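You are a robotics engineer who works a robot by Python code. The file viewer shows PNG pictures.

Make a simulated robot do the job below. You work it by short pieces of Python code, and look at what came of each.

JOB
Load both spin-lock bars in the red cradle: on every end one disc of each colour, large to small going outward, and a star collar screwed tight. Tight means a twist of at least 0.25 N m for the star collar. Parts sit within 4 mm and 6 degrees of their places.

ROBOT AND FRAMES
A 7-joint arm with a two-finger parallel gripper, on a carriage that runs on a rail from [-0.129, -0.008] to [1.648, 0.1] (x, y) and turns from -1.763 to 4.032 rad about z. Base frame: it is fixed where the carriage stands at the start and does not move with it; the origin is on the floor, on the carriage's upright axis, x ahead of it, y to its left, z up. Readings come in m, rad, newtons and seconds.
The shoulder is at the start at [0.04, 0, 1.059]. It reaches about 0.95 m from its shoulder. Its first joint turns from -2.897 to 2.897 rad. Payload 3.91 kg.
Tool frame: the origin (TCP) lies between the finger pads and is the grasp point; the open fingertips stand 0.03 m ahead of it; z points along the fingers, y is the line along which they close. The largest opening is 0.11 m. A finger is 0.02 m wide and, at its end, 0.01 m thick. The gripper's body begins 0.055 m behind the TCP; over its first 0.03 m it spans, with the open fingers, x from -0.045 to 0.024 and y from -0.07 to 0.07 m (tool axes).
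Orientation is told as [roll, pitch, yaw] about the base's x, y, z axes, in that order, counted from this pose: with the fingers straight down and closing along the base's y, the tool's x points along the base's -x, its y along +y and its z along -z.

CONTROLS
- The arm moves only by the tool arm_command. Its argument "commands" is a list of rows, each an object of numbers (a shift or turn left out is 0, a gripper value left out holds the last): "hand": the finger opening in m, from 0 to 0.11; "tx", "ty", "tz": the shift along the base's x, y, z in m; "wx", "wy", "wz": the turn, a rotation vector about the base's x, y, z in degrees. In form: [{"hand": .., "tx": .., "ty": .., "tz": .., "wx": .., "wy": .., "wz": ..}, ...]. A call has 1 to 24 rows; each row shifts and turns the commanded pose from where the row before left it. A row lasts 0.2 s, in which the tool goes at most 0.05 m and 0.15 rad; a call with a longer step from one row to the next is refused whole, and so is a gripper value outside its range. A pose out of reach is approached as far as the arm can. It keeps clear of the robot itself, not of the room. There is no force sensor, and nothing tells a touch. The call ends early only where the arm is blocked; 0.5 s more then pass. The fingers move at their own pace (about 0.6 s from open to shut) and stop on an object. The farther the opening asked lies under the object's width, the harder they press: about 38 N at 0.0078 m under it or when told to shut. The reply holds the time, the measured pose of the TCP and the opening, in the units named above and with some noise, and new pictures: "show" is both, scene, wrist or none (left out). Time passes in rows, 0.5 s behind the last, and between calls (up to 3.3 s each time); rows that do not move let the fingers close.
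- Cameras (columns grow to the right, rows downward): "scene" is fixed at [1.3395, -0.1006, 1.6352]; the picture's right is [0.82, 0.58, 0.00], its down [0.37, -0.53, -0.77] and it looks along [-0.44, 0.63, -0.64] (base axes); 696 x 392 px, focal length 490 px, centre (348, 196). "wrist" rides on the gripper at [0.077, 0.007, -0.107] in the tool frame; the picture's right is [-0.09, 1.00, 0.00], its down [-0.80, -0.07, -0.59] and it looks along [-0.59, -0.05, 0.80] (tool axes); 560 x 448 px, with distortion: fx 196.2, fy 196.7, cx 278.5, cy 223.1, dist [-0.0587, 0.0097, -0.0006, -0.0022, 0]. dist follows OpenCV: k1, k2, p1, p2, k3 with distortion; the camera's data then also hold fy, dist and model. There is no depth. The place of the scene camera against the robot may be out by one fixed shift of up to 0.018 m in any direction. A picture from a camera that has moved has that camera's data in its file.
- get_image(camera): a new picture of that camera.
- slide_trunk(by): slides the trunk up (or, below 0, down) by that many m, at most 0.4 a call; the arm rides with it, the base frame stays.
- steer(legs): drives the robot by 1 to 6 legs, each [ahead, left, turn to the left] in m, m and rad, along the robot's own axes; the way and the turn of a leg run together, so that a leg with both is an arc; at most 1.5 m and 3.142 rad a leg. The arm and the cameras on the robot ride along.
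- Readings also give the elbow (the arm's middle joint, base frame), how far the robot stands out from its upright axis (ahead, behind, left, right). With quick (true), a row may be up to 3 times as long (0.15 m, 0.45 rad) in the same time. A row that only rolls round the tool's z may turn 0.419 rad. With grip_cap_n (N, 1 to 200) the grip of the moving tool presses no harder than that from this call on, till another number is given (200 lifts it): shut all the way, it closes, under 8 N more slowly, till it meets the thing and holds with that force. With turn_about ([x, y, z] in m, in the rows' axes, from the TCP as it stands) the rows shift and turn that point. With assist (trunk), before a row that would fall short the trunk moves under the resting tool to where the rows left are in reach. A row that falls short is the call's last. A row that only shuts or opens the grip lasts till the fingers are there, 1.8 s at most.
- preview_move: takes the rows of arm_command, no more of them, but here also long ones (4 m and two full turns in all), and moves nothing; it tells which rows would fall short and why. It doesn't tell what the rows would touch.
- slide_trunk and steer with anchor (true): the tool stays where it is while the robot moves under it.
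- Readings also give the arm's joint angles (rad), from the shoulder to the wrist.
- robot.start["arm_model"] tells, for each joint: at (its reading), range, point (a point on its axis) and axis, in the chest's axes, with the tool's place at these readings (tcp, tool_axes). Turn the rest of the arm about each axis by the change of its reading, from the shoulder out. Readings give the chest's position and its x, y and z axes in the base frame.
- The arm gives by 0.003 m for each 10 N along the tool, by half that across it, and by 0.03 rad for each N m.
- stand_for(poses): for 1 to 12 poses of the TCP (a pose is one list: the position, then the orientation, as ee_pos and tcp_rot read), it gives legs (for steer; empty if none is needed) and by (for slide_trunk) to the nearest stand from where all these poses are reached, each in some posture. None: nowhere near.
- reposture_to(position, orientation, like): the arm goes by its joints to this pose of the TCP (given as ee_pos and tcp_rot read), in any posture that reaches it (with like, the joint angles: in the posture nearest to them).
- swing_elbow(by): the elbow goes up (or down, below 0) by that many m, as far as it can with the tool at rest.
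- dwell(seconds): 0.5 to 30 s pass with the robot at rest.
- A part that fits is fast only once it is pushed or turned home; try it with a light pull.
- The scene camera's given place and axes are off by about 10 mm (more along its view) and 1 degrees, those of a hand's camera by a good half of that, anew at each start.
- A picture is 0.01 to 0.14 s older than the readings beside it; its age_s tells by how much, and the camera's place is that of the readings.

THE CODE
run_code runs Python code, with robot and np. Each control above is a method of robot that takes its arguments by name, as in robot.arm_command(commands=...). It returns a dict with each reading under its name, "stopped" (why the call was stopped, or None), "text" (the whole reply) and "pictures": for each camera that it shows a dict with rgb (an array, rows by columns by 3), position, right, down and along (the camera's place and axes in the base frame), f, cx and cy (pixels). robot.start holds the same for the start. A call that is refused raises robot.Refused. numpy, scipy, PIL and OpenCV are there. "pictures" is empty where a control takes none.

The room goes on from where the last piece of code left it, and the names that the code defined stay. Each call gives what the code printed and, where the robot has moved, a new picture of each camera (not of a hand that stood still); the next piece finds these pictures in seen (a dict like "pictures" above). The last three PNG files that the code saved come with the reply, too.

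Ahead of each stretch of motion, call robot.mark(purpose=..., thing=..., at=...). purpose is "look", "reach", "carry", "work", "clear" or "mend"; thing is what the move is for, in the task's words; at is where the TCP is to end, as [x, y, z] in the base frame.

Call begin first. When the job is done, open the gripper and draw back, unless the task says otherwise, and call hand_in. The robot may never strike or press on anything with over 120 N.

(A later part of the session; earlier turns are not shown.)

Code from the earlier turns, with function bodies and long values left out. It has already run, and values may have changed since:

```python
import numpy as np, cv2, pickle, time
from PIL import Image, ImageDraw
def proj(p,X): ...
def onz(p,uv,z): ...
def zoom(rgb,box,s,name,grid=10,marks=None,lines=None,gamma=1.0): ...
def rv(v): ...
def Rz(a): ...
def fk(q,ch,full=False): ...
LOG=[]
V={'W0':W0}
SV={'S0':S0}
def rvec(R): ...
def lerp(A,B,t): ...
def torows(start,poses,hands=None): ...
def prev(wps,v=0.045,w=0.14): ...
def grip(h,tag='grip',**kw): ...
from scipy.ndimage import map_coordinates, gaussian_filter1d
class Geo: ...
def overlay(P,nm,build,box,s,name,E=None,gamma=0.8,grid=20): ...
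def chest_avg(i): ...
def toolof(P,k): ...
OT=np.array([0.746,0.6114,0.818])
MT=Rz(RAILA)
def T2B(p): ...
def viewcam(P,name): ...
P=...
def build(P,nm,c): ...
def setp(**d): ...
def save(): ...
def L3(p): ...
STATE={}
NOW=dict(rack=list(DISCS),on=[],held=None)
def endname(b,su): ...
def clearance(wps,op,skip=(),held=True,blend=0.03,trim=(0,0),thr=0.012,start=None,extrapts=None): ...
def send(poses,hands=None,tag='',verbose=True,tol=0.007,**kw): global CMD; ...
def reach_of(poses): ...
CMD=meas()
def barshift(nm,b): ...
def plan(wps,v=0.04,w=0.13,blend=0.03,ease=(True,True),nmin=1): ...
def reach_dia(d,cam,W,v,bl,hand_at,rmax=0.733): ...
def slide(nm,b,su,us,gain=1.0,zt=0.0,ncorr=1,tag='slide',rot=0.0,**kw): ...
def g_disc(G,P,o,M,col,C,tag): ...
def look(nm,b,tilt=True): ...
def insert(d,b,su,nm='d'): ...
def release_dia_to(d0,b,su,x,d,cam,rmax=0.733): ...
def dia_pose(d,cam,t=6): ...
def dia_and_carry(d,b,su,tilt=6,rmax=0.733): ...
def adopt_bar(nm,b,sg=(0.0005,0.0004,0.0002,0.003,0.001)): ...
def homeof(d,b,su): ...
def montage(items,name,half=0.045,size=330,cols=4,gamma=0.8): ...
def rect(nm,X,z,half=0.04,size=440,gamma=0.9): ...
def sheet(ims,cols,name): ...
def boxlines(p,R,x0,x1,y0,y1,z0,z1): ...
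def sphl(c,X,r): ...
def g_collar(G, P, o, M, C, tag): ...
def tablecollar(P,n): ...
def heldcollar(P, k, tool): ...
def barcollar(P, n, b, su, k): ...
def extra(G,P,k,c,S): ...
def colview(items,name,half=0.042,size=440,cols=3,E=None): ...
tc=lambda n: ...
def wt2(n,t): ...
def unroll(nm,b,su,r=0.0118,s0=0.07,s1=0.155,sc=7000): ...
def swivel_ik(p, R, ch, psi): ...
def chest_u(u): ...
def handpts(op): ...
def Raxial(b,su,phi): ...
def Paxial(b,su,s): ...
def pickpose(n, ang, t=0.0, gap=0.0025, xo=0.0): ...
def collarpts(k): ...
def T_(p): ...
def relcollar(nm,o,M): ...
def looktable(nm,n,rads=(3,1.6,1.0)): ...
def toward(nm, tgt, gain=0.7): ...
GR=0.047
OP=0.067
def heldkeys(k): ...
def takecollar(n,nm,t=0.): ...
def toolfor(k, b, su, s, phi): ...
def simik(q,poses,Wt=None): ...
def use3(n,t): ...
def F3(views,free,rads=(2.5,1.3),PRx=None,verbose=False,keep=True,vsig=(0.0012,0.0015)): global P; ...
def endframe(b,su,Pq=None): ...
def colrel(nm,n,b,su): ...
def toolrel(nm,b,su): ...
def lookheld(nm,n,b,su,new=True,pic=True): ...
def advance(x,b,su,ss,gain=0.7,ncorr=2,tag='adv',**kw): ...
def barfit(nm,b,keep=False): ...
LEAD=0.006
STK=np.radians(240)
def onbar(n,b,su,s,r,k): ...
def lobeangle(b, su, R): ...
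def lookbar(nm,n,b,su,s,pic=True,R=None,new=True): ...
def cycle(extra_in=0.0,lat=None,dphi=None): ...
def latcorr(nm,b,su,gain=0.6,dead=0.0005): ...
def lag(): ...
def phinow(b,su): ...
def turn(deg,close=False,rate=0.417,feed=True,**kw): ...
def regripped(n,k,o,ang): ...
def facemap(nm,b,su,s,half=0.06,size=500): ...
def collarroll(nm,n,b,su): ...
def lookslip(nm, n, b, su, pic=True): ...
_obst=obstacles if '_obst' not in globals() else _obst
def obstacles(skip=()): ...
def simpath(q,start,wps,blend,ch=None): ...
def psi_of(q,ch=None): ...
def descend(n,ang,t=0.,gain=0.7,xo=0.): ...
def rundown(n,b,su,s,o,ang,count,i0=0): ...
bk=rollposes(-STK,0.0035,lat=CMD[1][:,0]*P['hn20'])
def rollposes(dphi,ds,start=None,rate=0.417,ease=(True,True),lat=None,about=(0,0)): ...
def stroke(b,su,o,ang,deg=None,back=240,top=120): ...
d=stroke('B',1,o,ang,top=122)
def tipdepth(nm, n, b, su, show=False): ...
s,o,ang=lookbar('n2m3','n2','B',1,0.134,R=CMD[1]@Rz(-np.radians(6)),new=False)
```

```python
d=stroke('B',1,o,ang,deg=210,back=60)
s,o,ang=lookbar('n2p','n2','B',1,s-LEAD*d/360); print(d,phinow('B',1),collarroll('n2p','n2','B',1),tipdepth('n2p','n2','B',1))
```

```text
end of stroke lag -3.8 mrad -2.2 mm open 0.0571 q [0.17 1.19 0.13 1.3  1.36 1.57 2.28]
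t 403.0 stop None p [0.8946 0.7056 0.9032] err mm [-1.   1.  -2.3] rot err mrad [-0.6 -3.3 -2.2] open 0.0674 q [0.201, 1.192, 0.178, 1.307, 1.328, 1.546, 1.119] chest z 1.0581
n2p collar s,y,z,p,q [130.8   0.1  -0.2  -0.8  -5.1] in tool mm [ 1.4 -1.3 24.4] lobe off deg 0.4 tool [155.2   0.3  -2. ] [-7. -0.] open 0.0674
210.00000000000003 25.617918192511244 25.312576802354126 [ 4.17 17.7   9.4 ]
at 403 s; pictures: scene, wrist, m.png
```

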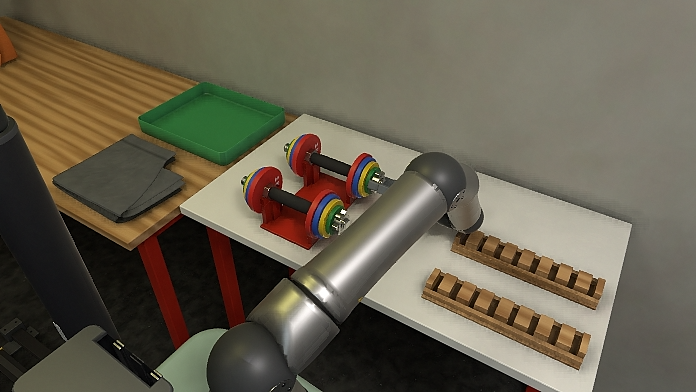

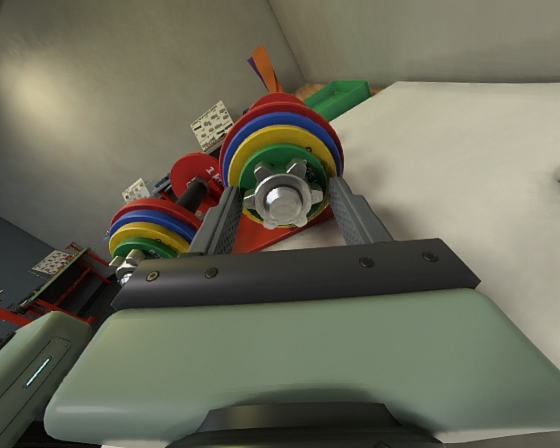

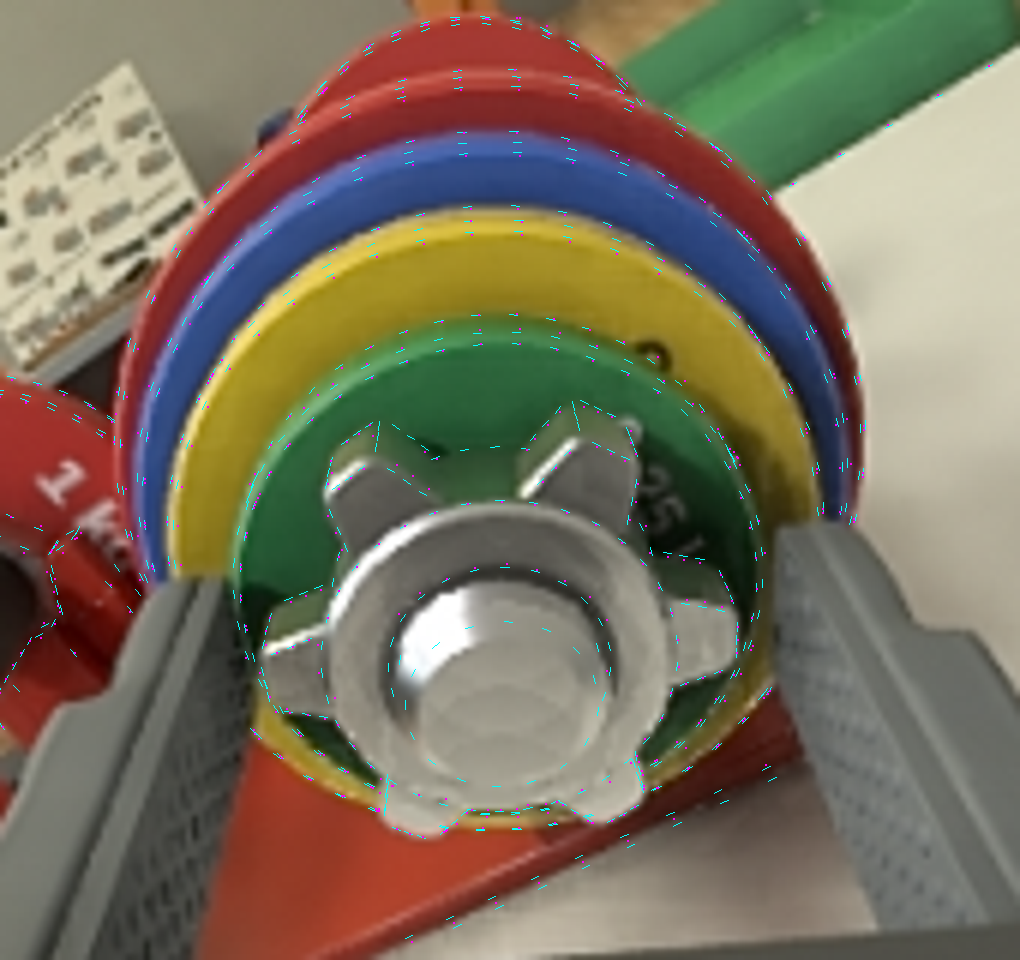

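```python
def turn(deg,close=False,ox=0.,feed=True):
    d=np.radians(deg); fw=rollposes(d,LEAD*d/2/np.pi*feed,about=(ox,0))
    r=send(([CMD] if close else [])+fw,[GR]+[None]*len(fw) if close else None,'screw',verbose=False)
    print('turn',deg,'roll lag mrad %.1f  axial lag mm %.1f'%lag(),'open',r['opening'],'q7',r['joint angles'][6]); return lag()[0]
regripped('n2','hn2c',o,ang); tot=0; first=True; ox=0.7*o[0]
while phinow('B',1)<115:
    L=turn(12,close=first,ox=ox); tot+=12; first=False
    if L>8: break
x=lookslip('n2q','n2','B',1); print(tot,tipdepth('n2q','n2','B',1))
```

```text
turn 12 roll lag mrad 0.2  axial lag mm -1.0 open 0.0575 q7 1.325
turn 12 roll lag mrad 0.7  axial lag mm -0.6 open 0.0575 q7 1.534
turn 12 roll lag mrad 0.5  axial lag mm -0.9 open 0.0575 q7 1.742
turn 12 roll lag mrad 11.6  axial lag mm -1.1 open 0.0575 q7 1.936
n2q collar s,v,z mm [131.1   0.1  -0. ] axis mrad [-10.  -2.] in hand [  0.5   0.1  24.2  -0.6  -1.9 105.7] vc [ 2.4 -0.7 -1.   0.8 -0.4 -1. ] open 0.0575
collar roll deg 66.9, tool 73.6
48 [ 4.69 18.2   9.4 ]
at 407 s; pictures: scene, wrist, m.png
```

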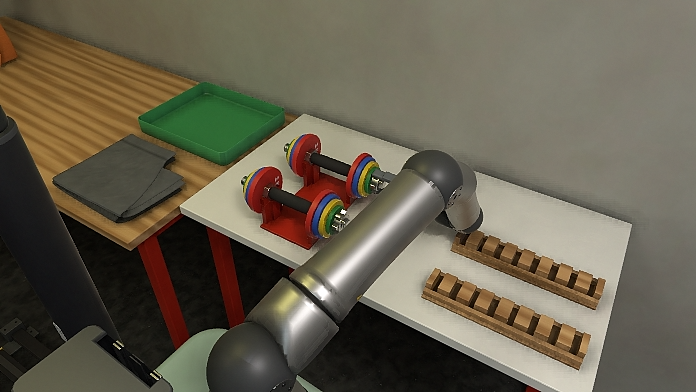

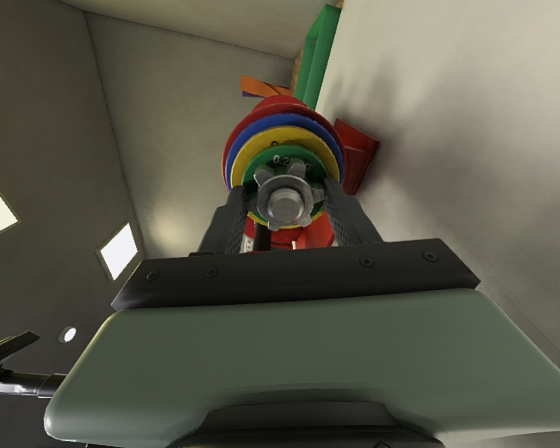

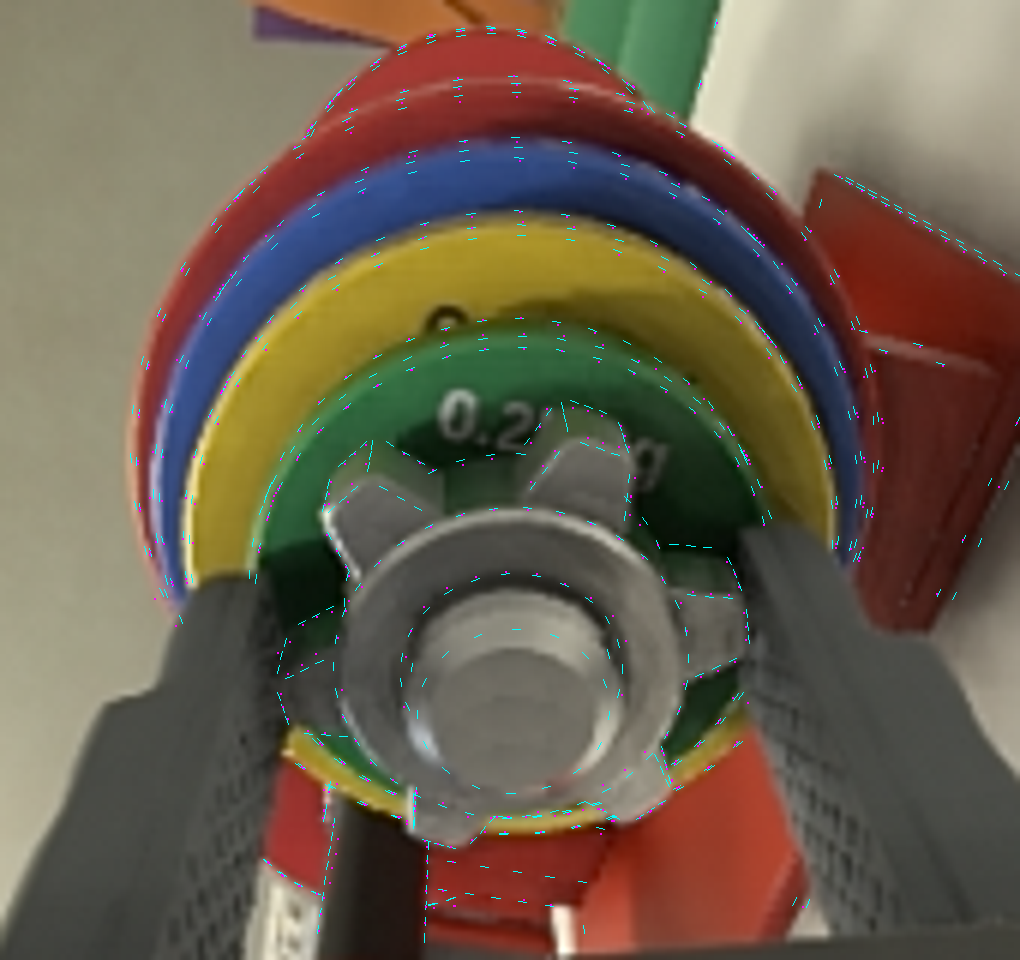

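```python
L=turn(5,feed=False)
x=lookslip('n2r','n2','B',1)
for nm in ('n2p','n2q','n2r'): barfit(nm,'B')
sheet([facemap(k,'B',1,0.1218,size=440) for k in ('n2p','n2q','n2r')],3,'m2.png')
```

```text
turn 5 roll lag mrad 13.1  axial lag mm -0.8 open 0.0576 q7 2.021
n2r collar s,v,z mm [130.7  -0.2   0. ] axis mrad [ 1. -1.] in hand [  0.8  -0.1  24.5   2.3 -10.6 153.2] vc [ 1.9 -0.5 -1.5  0.1 -0.5 -1.2] open 0.0576
collar roll deg 69.1, tool 78.6
n2p bar [ 0.69  0.31  0.24 -4.07 -0.52] vc [ 1.3  0.5 -1.6 -0.6  1.4  0.1]
n2q bar [-1.    0.03  0.31  0.5   0.39] vc [ 0.8 -0.6 -1.   0.4 -0.2  0.3]
n2r bar [-0.79  0.    0.71  0.13 -0.22] vc [ 0.5 -0.5 -1.  -0.1 -0.4 -0. ]
at 408 s; pictures: scene, wrist, m.png, m2.png
```

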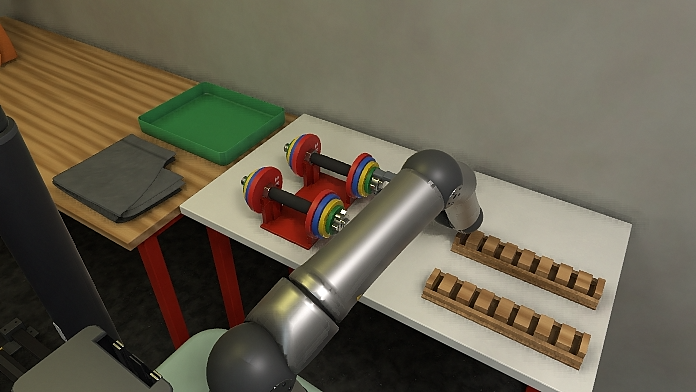

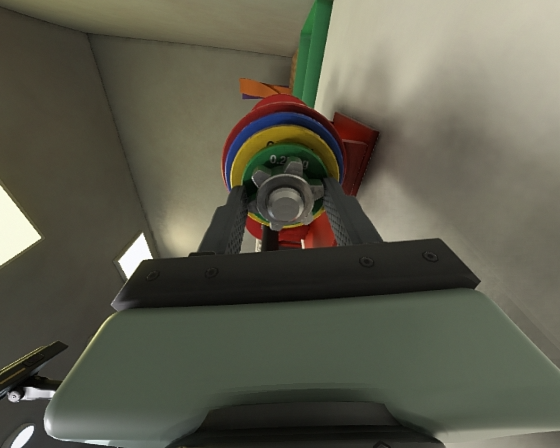

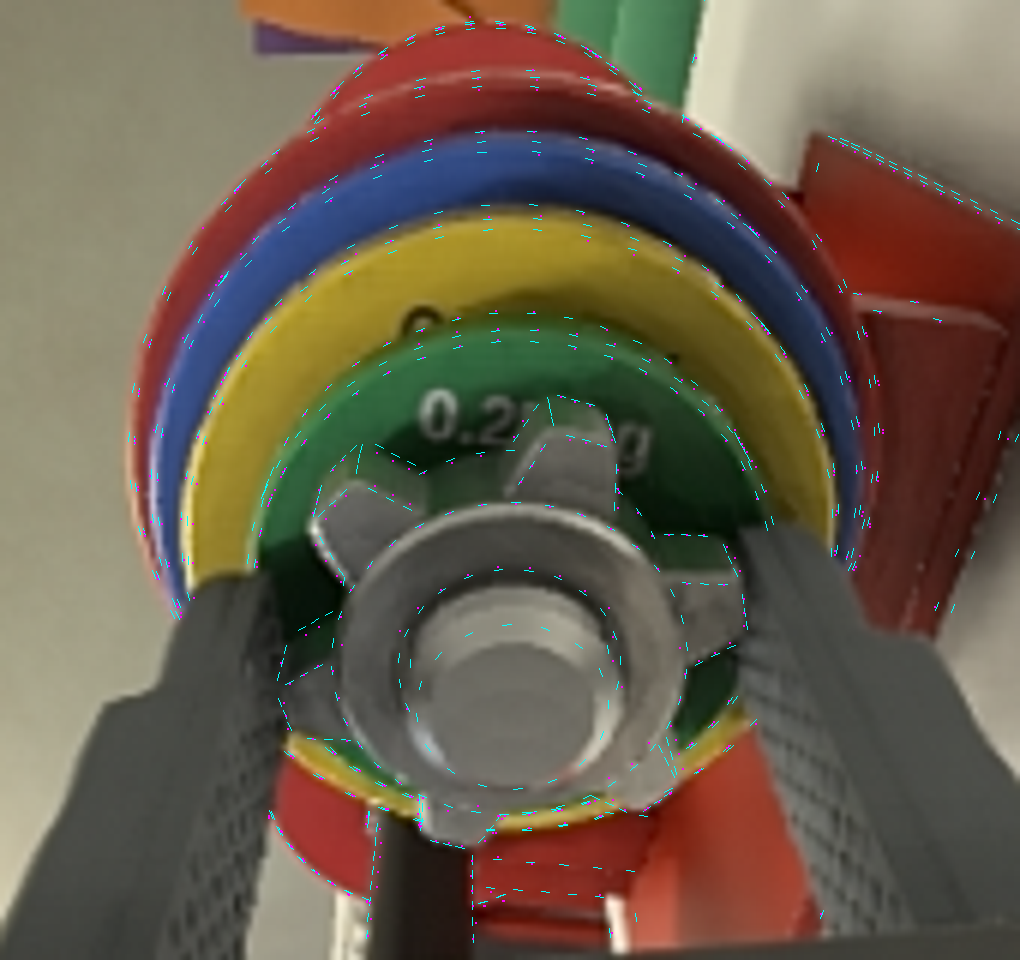

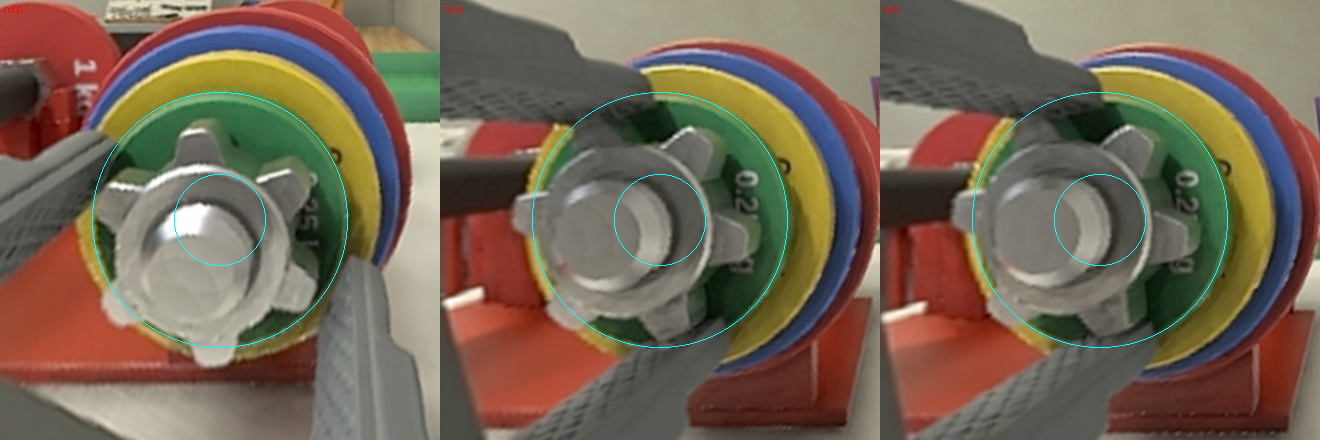

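```python
GRG=0.040
cr=68.5; dphi=np.radians(cr+30-phinow('B',1))
bk=rollposes(dphi,0.0,rate=0.3)
send([CMD]+bk,[OP]+[None]*len(bk),'regrip'); print(lag())
s,o,ang=lookbar('n2s','n2','B',1,0.1305,R=CMD[1]@Rz(-np.pi/6)); print(phinow('B',1),collarroll('n2s','n2','B',1))
```

```text
t 409.2 stop None p [0.8922 0.7048 0.9042] err mm [-2.6  0.7 -2. ] rot err mrad [-3.1 -2.2 -2.8] open 0.0669 q [0.157, 1.183, 0.112, 1.314, 1.381, 1.585, 2.381] chest z 1.058
(np.float64(-3.234100557538497), np.float64(-2.5906163175012447))
n2s collar s,y,z,p,q [132.6   0.2  -0.9  -2.5 -11. ] in tool mm [ 0.9 -0.3 21.3] lobe off deg 30.6 tool [153.9  -1.3  -1. ] [-9.  2.] open 0.0669
98.50027025127825 68.07958450435216
at 409 s; pictures: scene, wrist, m.png
```

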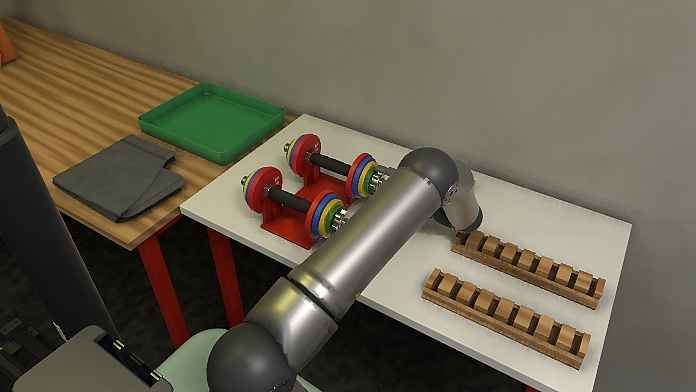

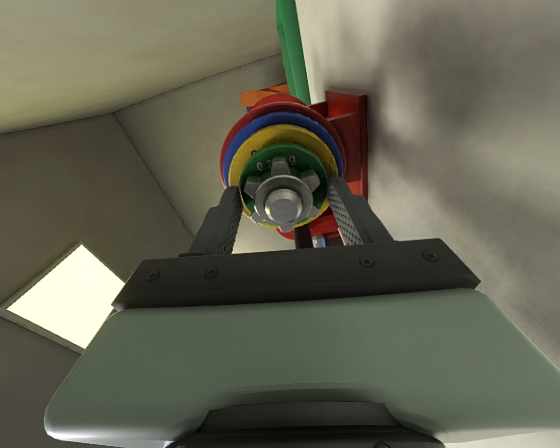

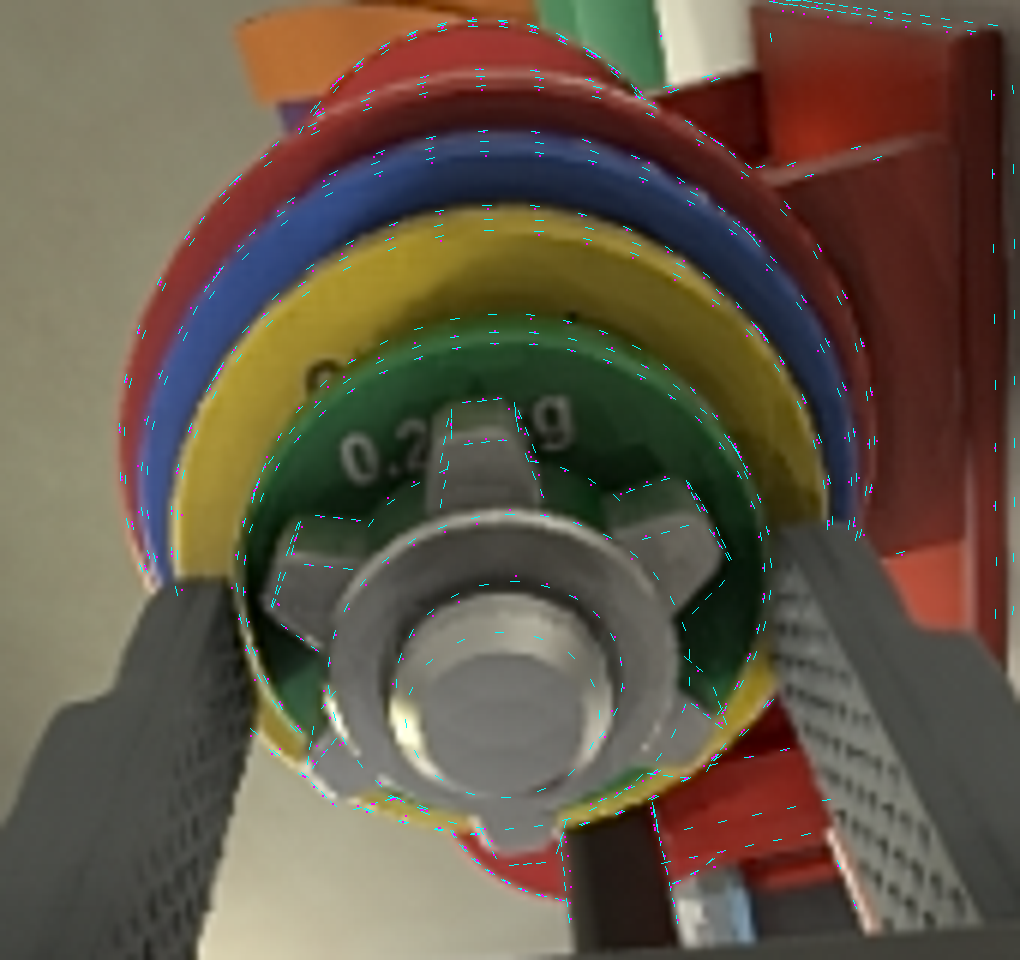

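```python
grip(GRG); print(lag())
regripped('n2','hn2g',np.array([0.0005,0,0.0232]),np.radians(30))
x=lookheld('n2t','n2','B',1,pic=False); print(collarroll('n2t','n2','B',1))
L=turn(4,feed=False)
x=lookheld('n2u','n2','B',1); print(collarroll('n2u','n2','B',1),phinow('B',1))
for nm in ('n2t','n2u'): barfit(nm,'B')
sheet([facemap(k,'B',1,0.1218,size=600) for k in ('n2t','n2u')],2,'m2.png')
```

```text
t 409.7 stop None p [0.8935 0.7051 0.9051] err mm [-1.3  1.1 -1.1] rot err mrad [-0.9 -0.3 -3.5] open 0.0515 q [0.159, 1.183, 0.112, 1.314, 1.381, 1.587, 2.381] chest z 1.058
(np.float64(-0.9407646294888496), np.float64(-1.2417321757870636))
n2t collar s,v,z mm [130.4  -0.1   0.2] axis mrad [-10.  -1.] in hand [  0.9  -0.3  23.7   0.4   0.8 530.6] vc [ 1.3 -0.6 -1.5 -0.1 -1.2 -0.5] open 0.0515
68.16133123665519
turn 4 roll lag mrad 27.9  axial lag mm -1.8 open 0.0515 q7 2.424
n2u collar s,v,z mm [130.3   2.2   2.2] axis mrad [-9.  2.] in hand [  0.8  -0.2  23.9  -1.9  -0.4 540.7] vc [ 1.8  0.3  0.1  1.3 -1.6  0.2] open 0.0515
69.85635392029518 102.50030639705153
n2t bar [ 0.07  0.1   0.62 -0.32  2.25] vc [ 0.7 -0.6 -1.3  0.  -0.8  0.2]
n2u bar [-1.43 -1.05 -0.33  3.87 -1.34] vc [ 1.5 -1.  -0.8  0.1 -0.5  0. ]
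at 411 s; pictures: scene, wrist, m.png, m2.png
```

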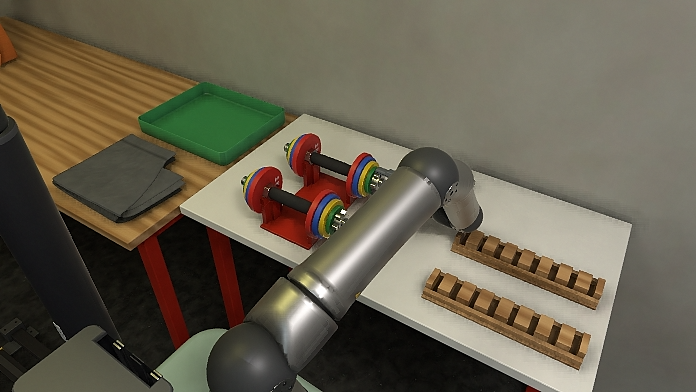

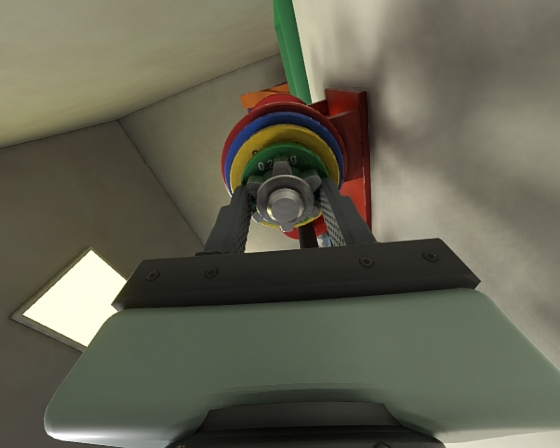

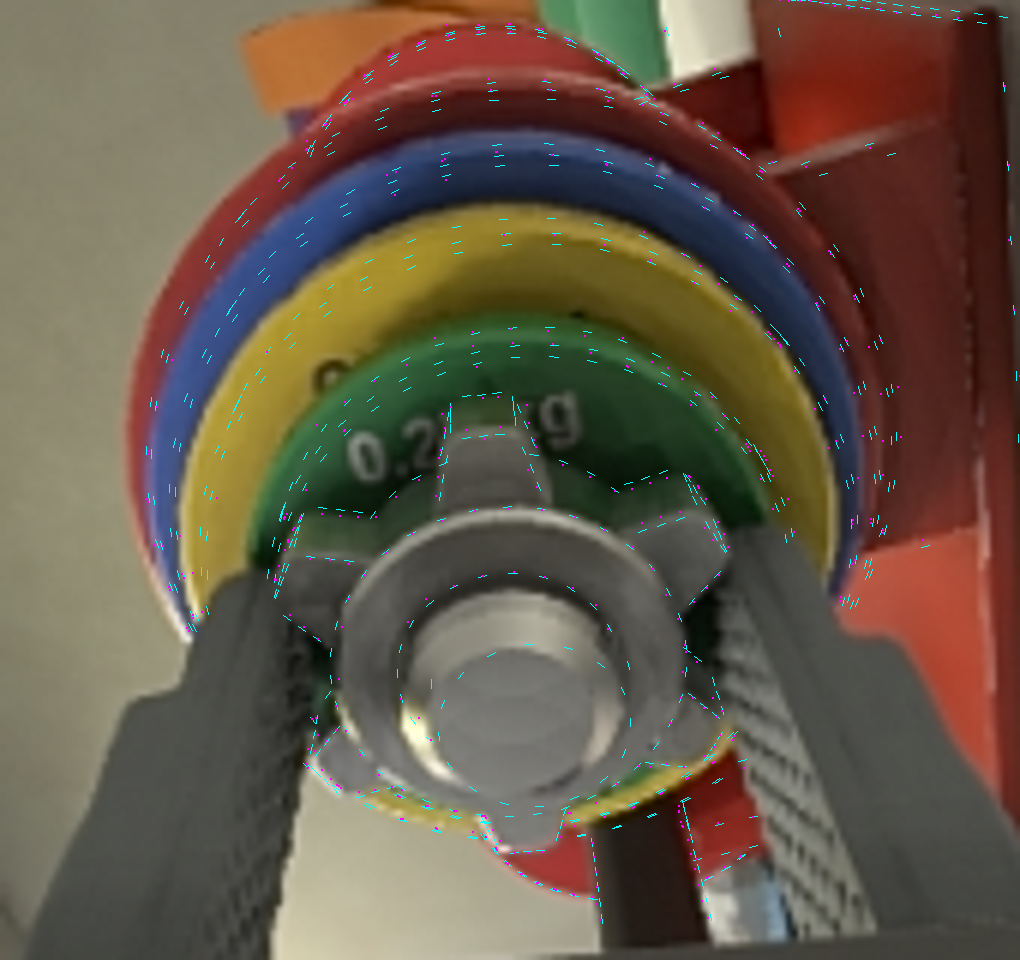

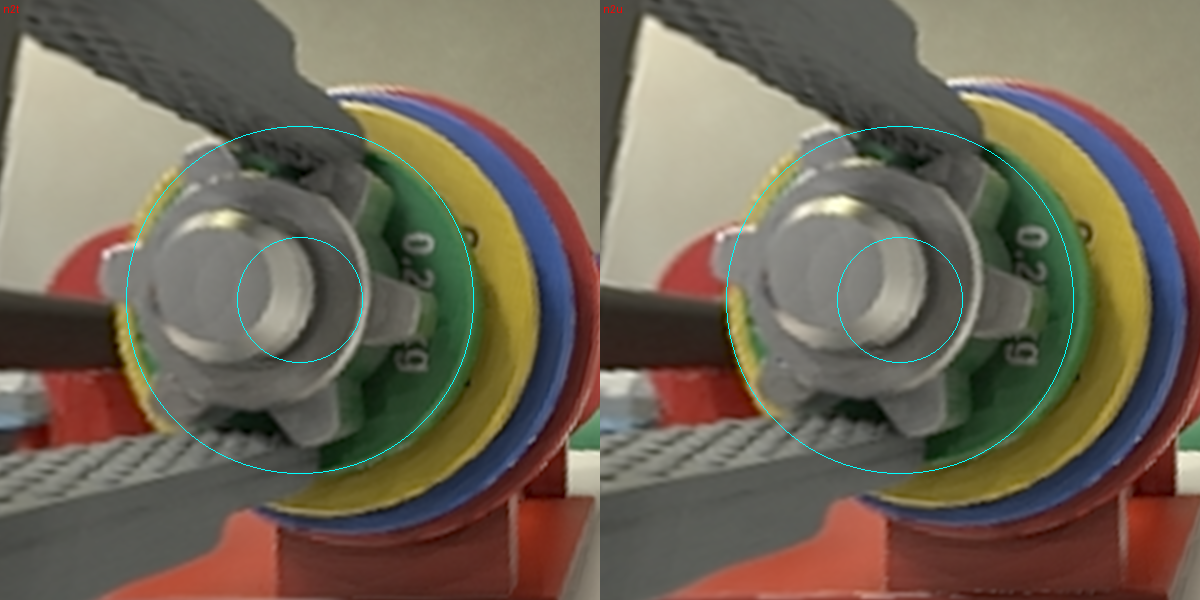

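```python
save()
X=np.ravel(T2B([-0.33,0.2,0.0])); cand=[]
for nm in V:
    c=viewcam(P,'W:'+nm); d=X-c['position']; u=proj(c,X)[0]
    if d@c['along']/np.linalg.norm(d)>0.5 and 20<u[0]<540 and 20<u[1]<260: cand.append((round(float(np.linalg.norm(d)),2),nm,np.round(u)))
cand.sort(key=lambda t:t[0]); print(cand[:25])
zoom(SV['n3a']['rgb'],(125,70,325,185),6,'m.png',grid=10)
```

```text
[(0.34, 'K4d', array([240., 254.])), (0.34, 'K6d', array([240., 255.])), (0.35, 'K4f', array([242., 260.])), (0.35, 'K7d', array([242., 253.])), (0.36, 'K5d', array([390., 193.])), (0.36, 'K5f', array([399., 192.])), (0.36, 'K7f', array([244., 260.])), (0.4, 'K5h', array([440., 188.])), (0.44, 'B1', array([414.,  97.])), (0.47, 'F6d', array([366., 252.])), (0.48, 'F6f', array([371., 252.])), (0.51, 'F6h', array([401., 250.])), (0.52, 'K2h', array([536., 182.])), (0.55, 'A2', array([330., 232.])), (0.57, 'D1', array([466., 179.])), (0.6, 'F1h', array([472., 244.])), (0.6, 'n2q', array([322.,  72.])), (0.6, 'n2r', array([319.,  67.])), (0.6, 'n2s', array([301.,  52.])), (0.6, 'n2t', array([302.,  52.])), (0.6, 'n2u', array([301.,  52.])), (0.61, 'n2j', array([279.,  45.])), (0.61, 'n2p', array([329., 118.])), (0.62, 'n2m2', array([233., 135.])), (0.62, 'n2m3', array([235., 141.]))]
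at 411 s; pictures: m.png
```

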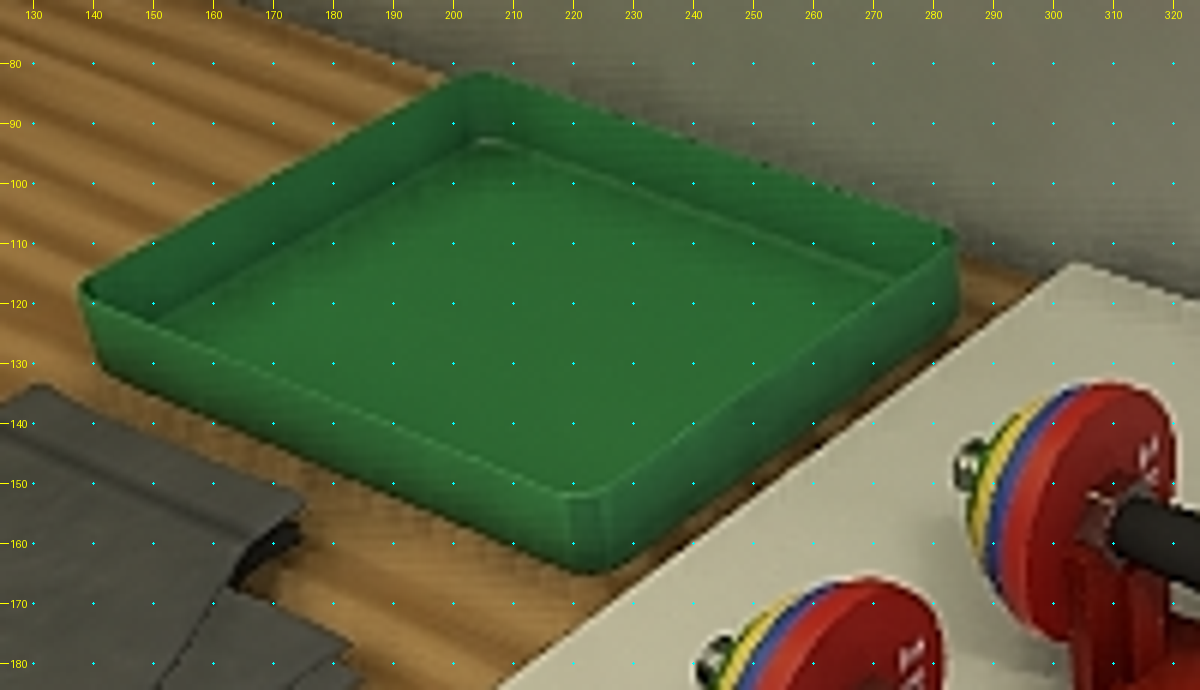

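```python
cs=viewcam(P,'S:n3a'); rim=[(137.5,117),(223,153),(285,108.5),(204.5,80)]
ims=[]
for nm,box in (('K5d',(300,60,560,260)),('B1',(280,0,540,200)),('n2p',(260,50,390,150)),('K4d',(100,160,360,360))):
    c=viewcam(P,'W:'+nm); s_=660/(box[2]-box[0]); im=zoom(c['rgb'],box,s_,None,grid=0,gamma=0.7); d=ImageDraw.Draw(im)
    for z,col in ((0.0,(0,255,255)),(0.02,(255,0,255)),(0.04,(255,255,0))):
        X=onz(cs,rim,OT[2]+z); 
        if nm=='K5d': print(z,[T_(x) for x in X])
        for i in (0,1):
            L=proj(c,X[i]+(X[i+1]-X[i])*np.linspace(0,1,30)[:,None]); d.line([((u-box[0]+.5)*s_,(v-box[1]+.5)*s_) for u,v in L],fill=col)
    ims.append(im.resize((660,508)))
sheet(ims,2,'m.png')
```

```text
0.0 [array([-735. ,   63.5,    0. ]), array([-364.6,   59.6,    0. ]), array([-369.1,  364. ,    0. ]), array([-739.8,  370.6,    0. ])]
0.02 [array([-703.7,   43.5,   20. ]), array([-342.3,   39.7,   20. ]), array([-346.7,  336.7,   20. ]), array([-708.4,  343.1,   20. ])]
0.04 [array([-672.5,   23.5,   40. ]), array([-320. ,   19.8,   40. ]), array([-324.3,  309.4,   40. ]), array([-677. ,  315.7,   40. ])]
at 411 s; pictures: m.png
```

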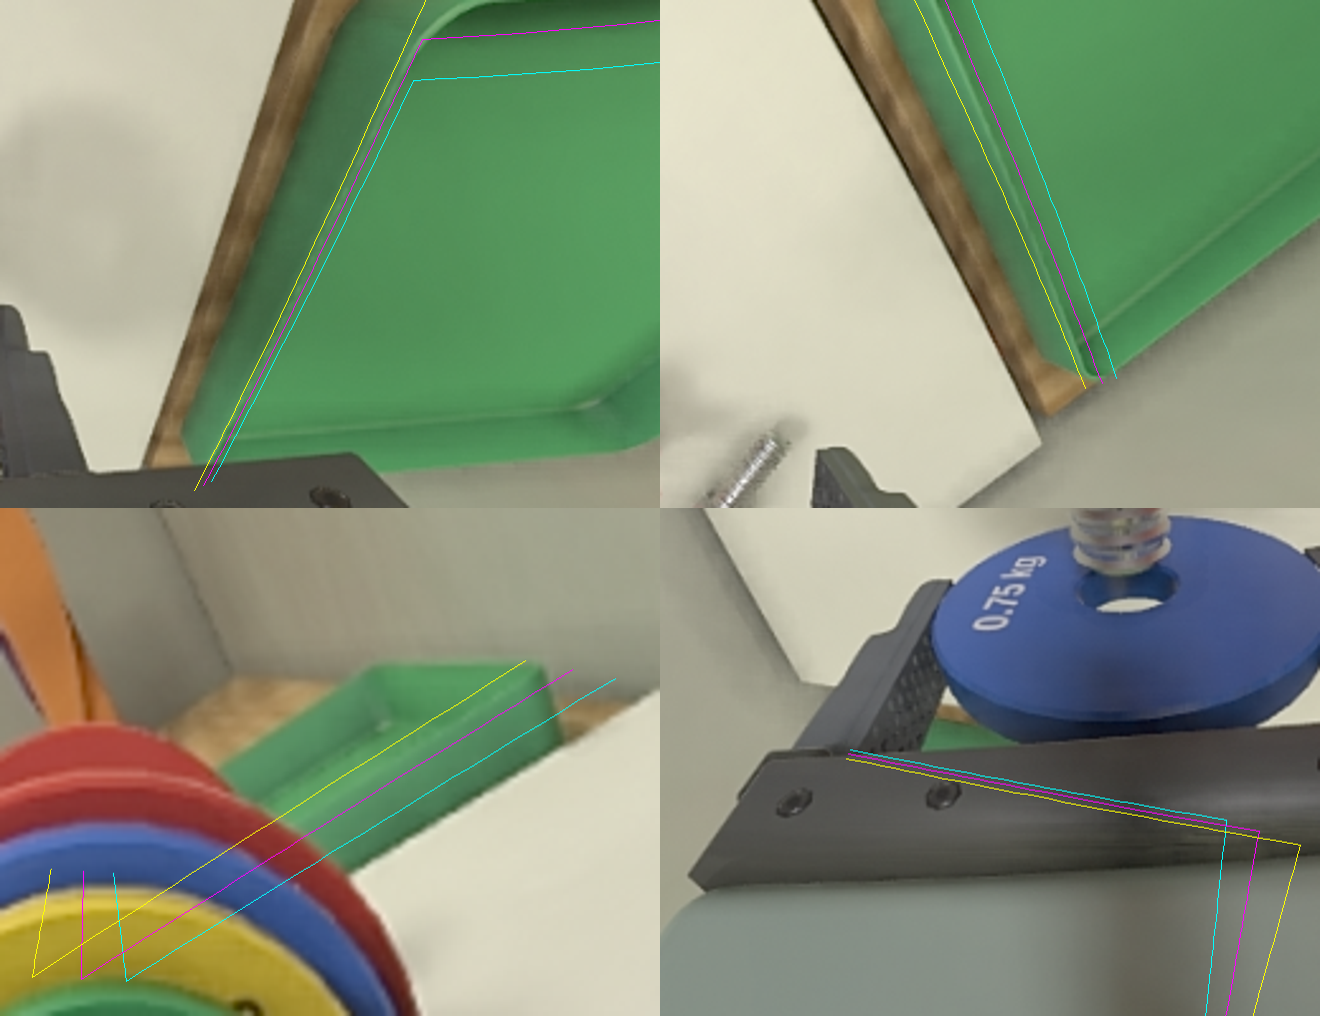

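```python
def obstacles(skip=()):
    O=_obst(skip)
    for n,s in NOW['col'].items():
        if s[0]=='bar' and n not in skip:
            G=Geo(); G.cyl(*barcollar(P,n,*s[1:]),0.029,-0.0088,0.0088); O[n]=G.sol
    G=Geo(); G.box(OT,MT,-0.70,-0.327,0.025,0.33,-0.03,0.033); O['tray']=G.sol
    return O
sav=NOW['col']['n2']; onbar('n2','B',1,0.1302,np.radians(68),'tmp2')
ch=chest_avg(len(LOG)-1); q0=np.array(LOG[-1]['joint angles']); p0,R=CMD
def armclear(Q,ch):
    # least height of forearm axis over the table top near the table
    out=[]
    for q in Q[::4]:
        _,_,pts,_=fk(q,ch,True); out.append(T_(pts[3])[2])
    return min(out)
for ang,t in ((-111,25),(-111,26),(-51,31)):
    g=pickpose('n1',ang,t); print(ang,t,T_(g[0]),reach_of([g,(g[0]-0.03*g[1][:,2],g[1]),(g[0]+[0,0,0.03],g[1])]),T_(g[0]-0.205*g[1][:,2]), 'collar in tool',g[1].T@(tc('n1')-g[0]))
g=pickpose('n1',-111,25); z=g[1][:,2]
W1=[(p0-R[:,2]*0.035,R),(p0-R[:,2]*0.05+[0,0,0.06],lerp(CMD,g,0.25)[1]),(g[0]-z*0.09,g[1]),g]; b1=[0.018,0.04,0.04]
print('total turn deg',np.degrees(np.linalg.norm(rvec(g[1]@R.T))))
Q1=simpath(q0,CMD,W1,b1); print(Q1[::8].round(2),Q1[-1].round(2),psi_of(Q1[-1]),armclear(Q1,ch)); print(reach_of(plan([CMD]+W1,0.02,0.1,b1)).max())
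print(clearance(W1,0.072,blend=b1,thr=0.025,trim=(0.6,0),skip=('n1',))); print(prev(W1))
NOW['col']['n2']=sav
```

```text
-111 25 [283.5 283.7  34.1] [0.7283 0.7164 0.7281] [251.7 203.1 219.9] collar in tool [-0.     -0.      0.0284]
-111 26 [283.3 283.2  34. ] [0.7249 0.7125 0.7246] [250.4 199.6 218.2] collar in tool [0.     0.     0.0286]
-51 31 [297.3 283.   33.5] [0.7318 0.7204 0.7311] [363.  200.4 209.2] collar in tool [-0.      0.      0.0294]
total turn deg 168.90091497926136
[[ 0.17  1.18  0.11  1.31  1.37  1.6   2.45]
 [ 0.24  1.09  0.11  1.48  1.5   1.54  2.54]
 [ 0.27  0.97  0.14  1.7   1.71  1.41  2.64]
 [ 0.28  0.88  0.17  1.82  1.91  1.27  2.73]
 [ 0.26  0.83  0.19  1.88  2.14  1.09  2.84]
 [ 0.22  0.78  0.21  1.89  2.39  0.87  2.94]
 [ 0.16  0.75  0.22  1.84  2.65  0.59  3.  ]
 [ 0.03  0.74  0.12  1.71  2.86  0.29  3.  ]
 [-0.15  0.8  -0.09  1.5   2.86 -0.07  3.  ]
 [-0.21  0.93 -0.2   1.15  2.86 -0.55  3.  ]
 [-0.12  1.25 -0.11  0.63  2.86 -0.91  3.  ]] [-0.1   1.35 -0.07  0.49  2.86 -0.94  3.  ] -0.07043538153021028 325.9
0.7283334149649392
[(2.6, 'finger', 'table', 4.0), (9.8, 'finger', 'n2', 0.63), (12.0, 'wrist', 'rack', 0.63), (12.4, 'finger', 'barB', 1.58), (20.5, 'body', 'table', 0.63)]
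would fall short: row 3, 4 (row 3: joint 5, 7 at its end (1 is at the shoulder); short by 0.074 m and 0.908 rad; another posture of the arm reaches the last pose; with assist the robot looks for a place from which the rows are in reach)
at 411 s; pictures: scene, wrist
```

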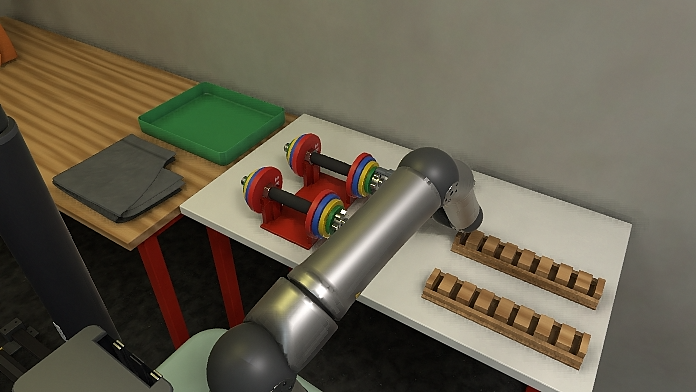

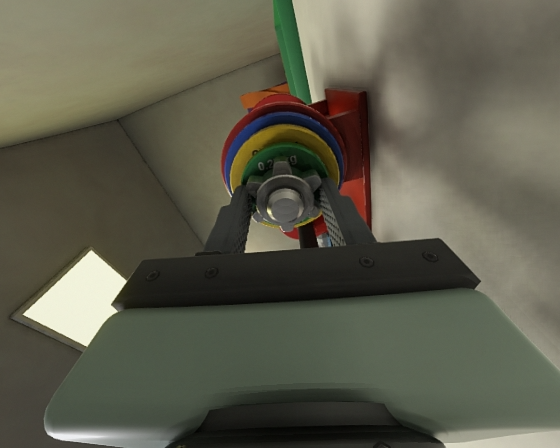

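```python
def swingtwist(Ra,Rb,sign=None):
    za,zb=Ra[:,2],Rb[:,2]; ax=np.cross(za,zb); a=np.arctan2(np.linalg.norm(ax),za@zb); w=ax/(np.linalg.norm(ax)+1e-12)*a
    M=(rv(w)@Ra).T@Rb; tw=np.arctan2(M[1,0],M[0,0])
    if sign and tw*sign<0: tw+=2*np.pi*sign
    return (lambda f,ft=None:rv(w*f)@Ra@Rz(tw*(f if ft is None else ft))),np.degrees(a),np.degrees(tw)
sav=NOW['col']['n2']; onbar('n2','B',1,0.1302,np.radians(68),'tmp2')
g=pickpose('n1',-111,25,gap=0.002,xo=-0.004); z=g[1][:,2]; print('collar in tool',g[1].T@(tc('n1')-g[0]),reach_of([g]))
fR,a,tw=swingtwist(R,g[1],-1); print(a,tw)
pa=p0-R[:,2]*0.035; pb=g[0]-z*0.085
W1=[(pa,fR(0,0.08)),(pa+(pb-pa)*0.3+[0,0,0.035],fR(0.25,0.4)),(pa+(pb-pa)*0.65+[0,0,0.035],fR(0.65,0.72)),(pb,g[1]),g]; b1=[0.018,0.06,0.06,0.04]
Q1=simpath(q0,CMD,W1,b1); print(Q1[::12].round(2),Q1[-1].round(2),psi_of(Q1[-1]),armclear(Q1,ch)); print(reach_of(plan([CMD]+W1,0.02,0.1,b1)).max(),len(plan([CMD]+W1,0.04,0.14,b1)))
print(clearance(W1,0.072,blend=b1,thr=0.025,trim=(0.6,0),skip=('n1',))); print(prev(W1))
NOW['col']['n2']=sav
oc=g[1].T@(tc('n1')-g[0]); setp(hx0=(oc[0],1),hx1=(0,1),hx2=(oc[2],1),hxx=(0,1),hxt=(np.radians(25),1),hxr=(0,1))
for us in (-0.25,-0.32):
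    chL=chest_u(us)
    for ph in (-60,-40,0,60,95):
        w=toolfor('hx','B',-1,0.154,np.radians(ph)); q,D=swivel_ik(*w,chL,-0.2); print(us,ph,q.round(2),round(D,3),clearance([w],0.057,start=(w[0]+[0,0,1e-4],w[1]),thr=0.03,skip=('barB',))[:4])
```

```text
collar in tool [ 0.004 -0.     0.026] [0.7326]
98.87522768433278 -197.10505299465675
[[ 0.16  1.18  0.11  1.31  1.38  1.6   2.43]
 [ 0.2   1.16  0.08  1.26  1.3   1.59  2.03]
 [ 0.18  1.09  0.05  1.24  1.25  1.49  1.7 ]
 [ 0.16  1.02  0.02  1.24  1.19  1.35  1.35]
 [ 0.1   0.97 -0.04  1.18  1.06  1.22  1.08]
 [ 0.02  0.93 -0.11  1.17  0.91  1.04  0.83]
 [-0.08  0.93 -0.2   1.12  0.72  0.9   0.62]
 [-0.18  1.01 -0.32  0.97  0.49  0.89  0.48]
 [-0.25  1.15 -0.43  0.83  0.28  0.82  0.33]] [-0.19  1.36 -0.43  0.55  0.28  0.87  0.35] -0.4159464644836203 312.9
0.7326280895475119 31
[(4.2, 'finger', 'table', 4.97), (9.1, 'finger', 'n2', 0.62), (12.2, 'wrist', 'rack', 0.62), (21.3, 'finger', 'barB', 0.68), (23.0, 'body', 'table', 0.62), (24.7, 'finger', 'K1', 0.62)]
every row is in reach
-0.25 -60 [-0.3   1.34 -0.2   0.81 -0.9   1.83 -2.  ] 0.71 [(25.2, 'finger', 'K7', 1.0)]
-0.25 -40 [-0.32  1.22 -0.21  1.   -0.86  1.64 -1.63] 0.686 [(25.1, 'finger', 'K7', 1.0)]
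-0.25 0 [-0.38  1.03 -0.23  1.35 -0.96  1.28 -0.85] 0.625 [(25.1, 'finger', 'K7', 0.0)]
-0.25 60 [-0.44  0.98 -0.24  1.67 -1.48  1.15  0.55] 0.552 [(25.4, 'finger', 'K7', 0.0)]
-0.25 95 [-0.44  1.08 -0.22  1.67 -1.65  1.37  1.26] 0.554 [(9.1, 'wrist', 'tray', 0.0), (15.3, 'wrist', 'lefttable', 1.0), (16.1, 'body', 'table', 1.0), (25.2, 'finger', 'K7', 1.0)]
-0.32 -60 [-0.2   1.31 -0.2   0.88 -0.96  1.73 -2.  ] 0.702 [(25.2, 'finger', 'K7', 1.0)]
-0.32 -40 [-0.23  1.19 -0.21  1.05 -0.92  1.55 -1.64] 0.678 [(25.1, 'finger', 'K7', 1.0)]
-0.32 0 [-0.27  1.01 -0.24  1.4  -1.04  1.19 -0.85] 0.616 [(25.1, 'finger', 'K7', 0.0)]
-0.32 60 [-0.32  0.96 -0.24  1.71 -1.61  1.09  0.61] 0.542 [(25.4, 'finger', 'K7', 0.0)]
-0.32 95 [-0.31  1.07 -0.22  1.71 -1.79  1.33  1.32] 0.544 [(9.1, 'wrist', 'tray', 0.0), (15.3, 'wrist', 'lefttable', 1.0), (16.1, 'body', 'table', 1.0), (25.2, 'finger', 'K7', 1.0)]
at 411 s; pictures: scene, wrist
```

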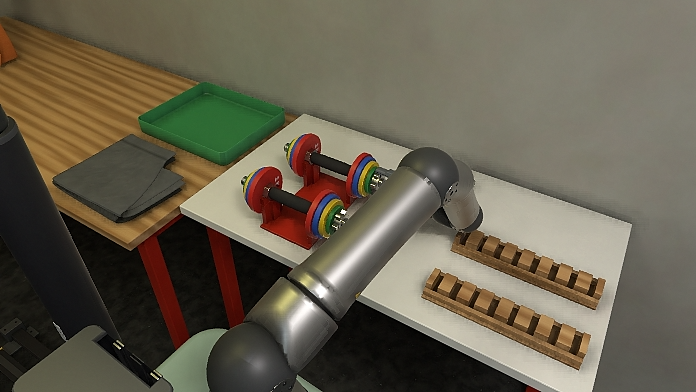

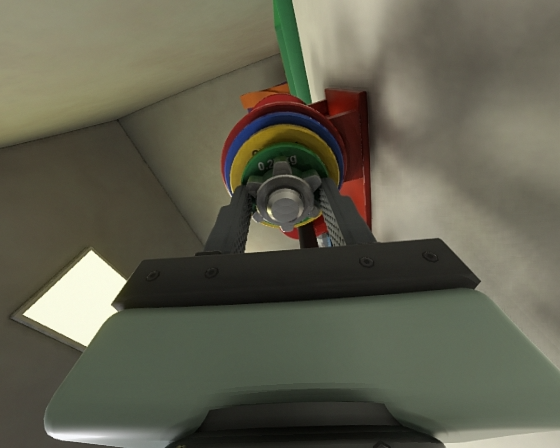

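```python
robot.mark(purpose='clear',thing='star collar on the '+endname('B',1),at=L3(CMD[0]-CMD[1][:,2]*0.035))
grip(0.072); print('lag after letting go',lag())
s,o,ang=lookbar('n2v','n2','B',1,0.1302,R=CMD[1]@Rz(np.radians(68-phinow('B',1))),pic=False); print('collar roll',collarroll('n2v','n2','B',1),tipdepth('n2v','n2','B',1)); barfit('n2v','B')
overlay(P,'W:n2v',build,(200,90,370,250),6,'m2.png',grid=0)
T1=26; XO=-0.004
def pickpose2(n,ang,t): return pickpose(n,ang,t,gap=0.002,xo=XO)
g=pickpose2('n1',-111,T1); z=g[1][:,2]
A=rollposes(-np.radians(125),-0.035,ease=(True,False)); pa,Ra=A[-1]
fR,a,tw=swingtwist(Ra,g[1],-1); pb=g[0]-z*0.085; print(a,tw)
W1=[(pa+(pb-pa)*0.3+[0,0,0.035],fR(0.25,0.35)),(pa+(pb-pa)*0.65+[0,0,0.035],fR(0.62,0.7)),(pb,fR(0.95)),(g[0]-z*0.028,g[1])]; b1=[0.06,0.06,0.04]
Pl=A+plan([A[-1]]+W1,[0.04,0.04,0.04,0.025],0.145,b1,ease=(False,True)); print(len(Pl),reach_of(Pl).max())
cl=clearance([p[:2] for p in Pl],0.072,blend=0.001,thr=0.02,trim=(3,0),skip=('n1',)); print(cl)
t=robot.preview_move(commands=torows(CMD,Pl[-24:] if len(Pl)>24 else Pl))['text']; print(t)
```

```text
t 411.6 stop None p [0.8932 0.7046 0.9044] err mm [-1.6  0.6 -1.7] rot err mrad [ 0.8 -8.4 -4.4] open 0.0724 q [0.157, 1.18, 0.108, 1.316, 1.381, 1.583, 2.449] chest z 1.0579
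lag after letting go (np.float64(0.3577431447651515), np.float64(-1.6094193549621298))
n2v collar s,y,z,p,q [130.9  -0.4   0.   -2.2   5.3] in tool mm [ 1.5 -1.3 23.9] lobe off deg 34.9 tool [154.8  -1.5  -0.8] [-10.   7.] open 0.0724
collar roll 67.65640681846436 [ 5.08 18.8   9.4 ]
n2v bar [-0.58 -0.16  0.76 -0.4   0.87] vc [ 1.2 -0.6 -1.1 -0.1 -0.6  0.8]
99.20403997425616 -73.21157852714887
23 0.7176117124194658
[(4.0, 'finger', 'n2', 3.02), (11.7, 'wrist', 'rack', 5.88), (18.2, 'finger', 'K1', 3.0)]
every row is in reach
at 412 s; pictures: scene, wrist, m2.png
```

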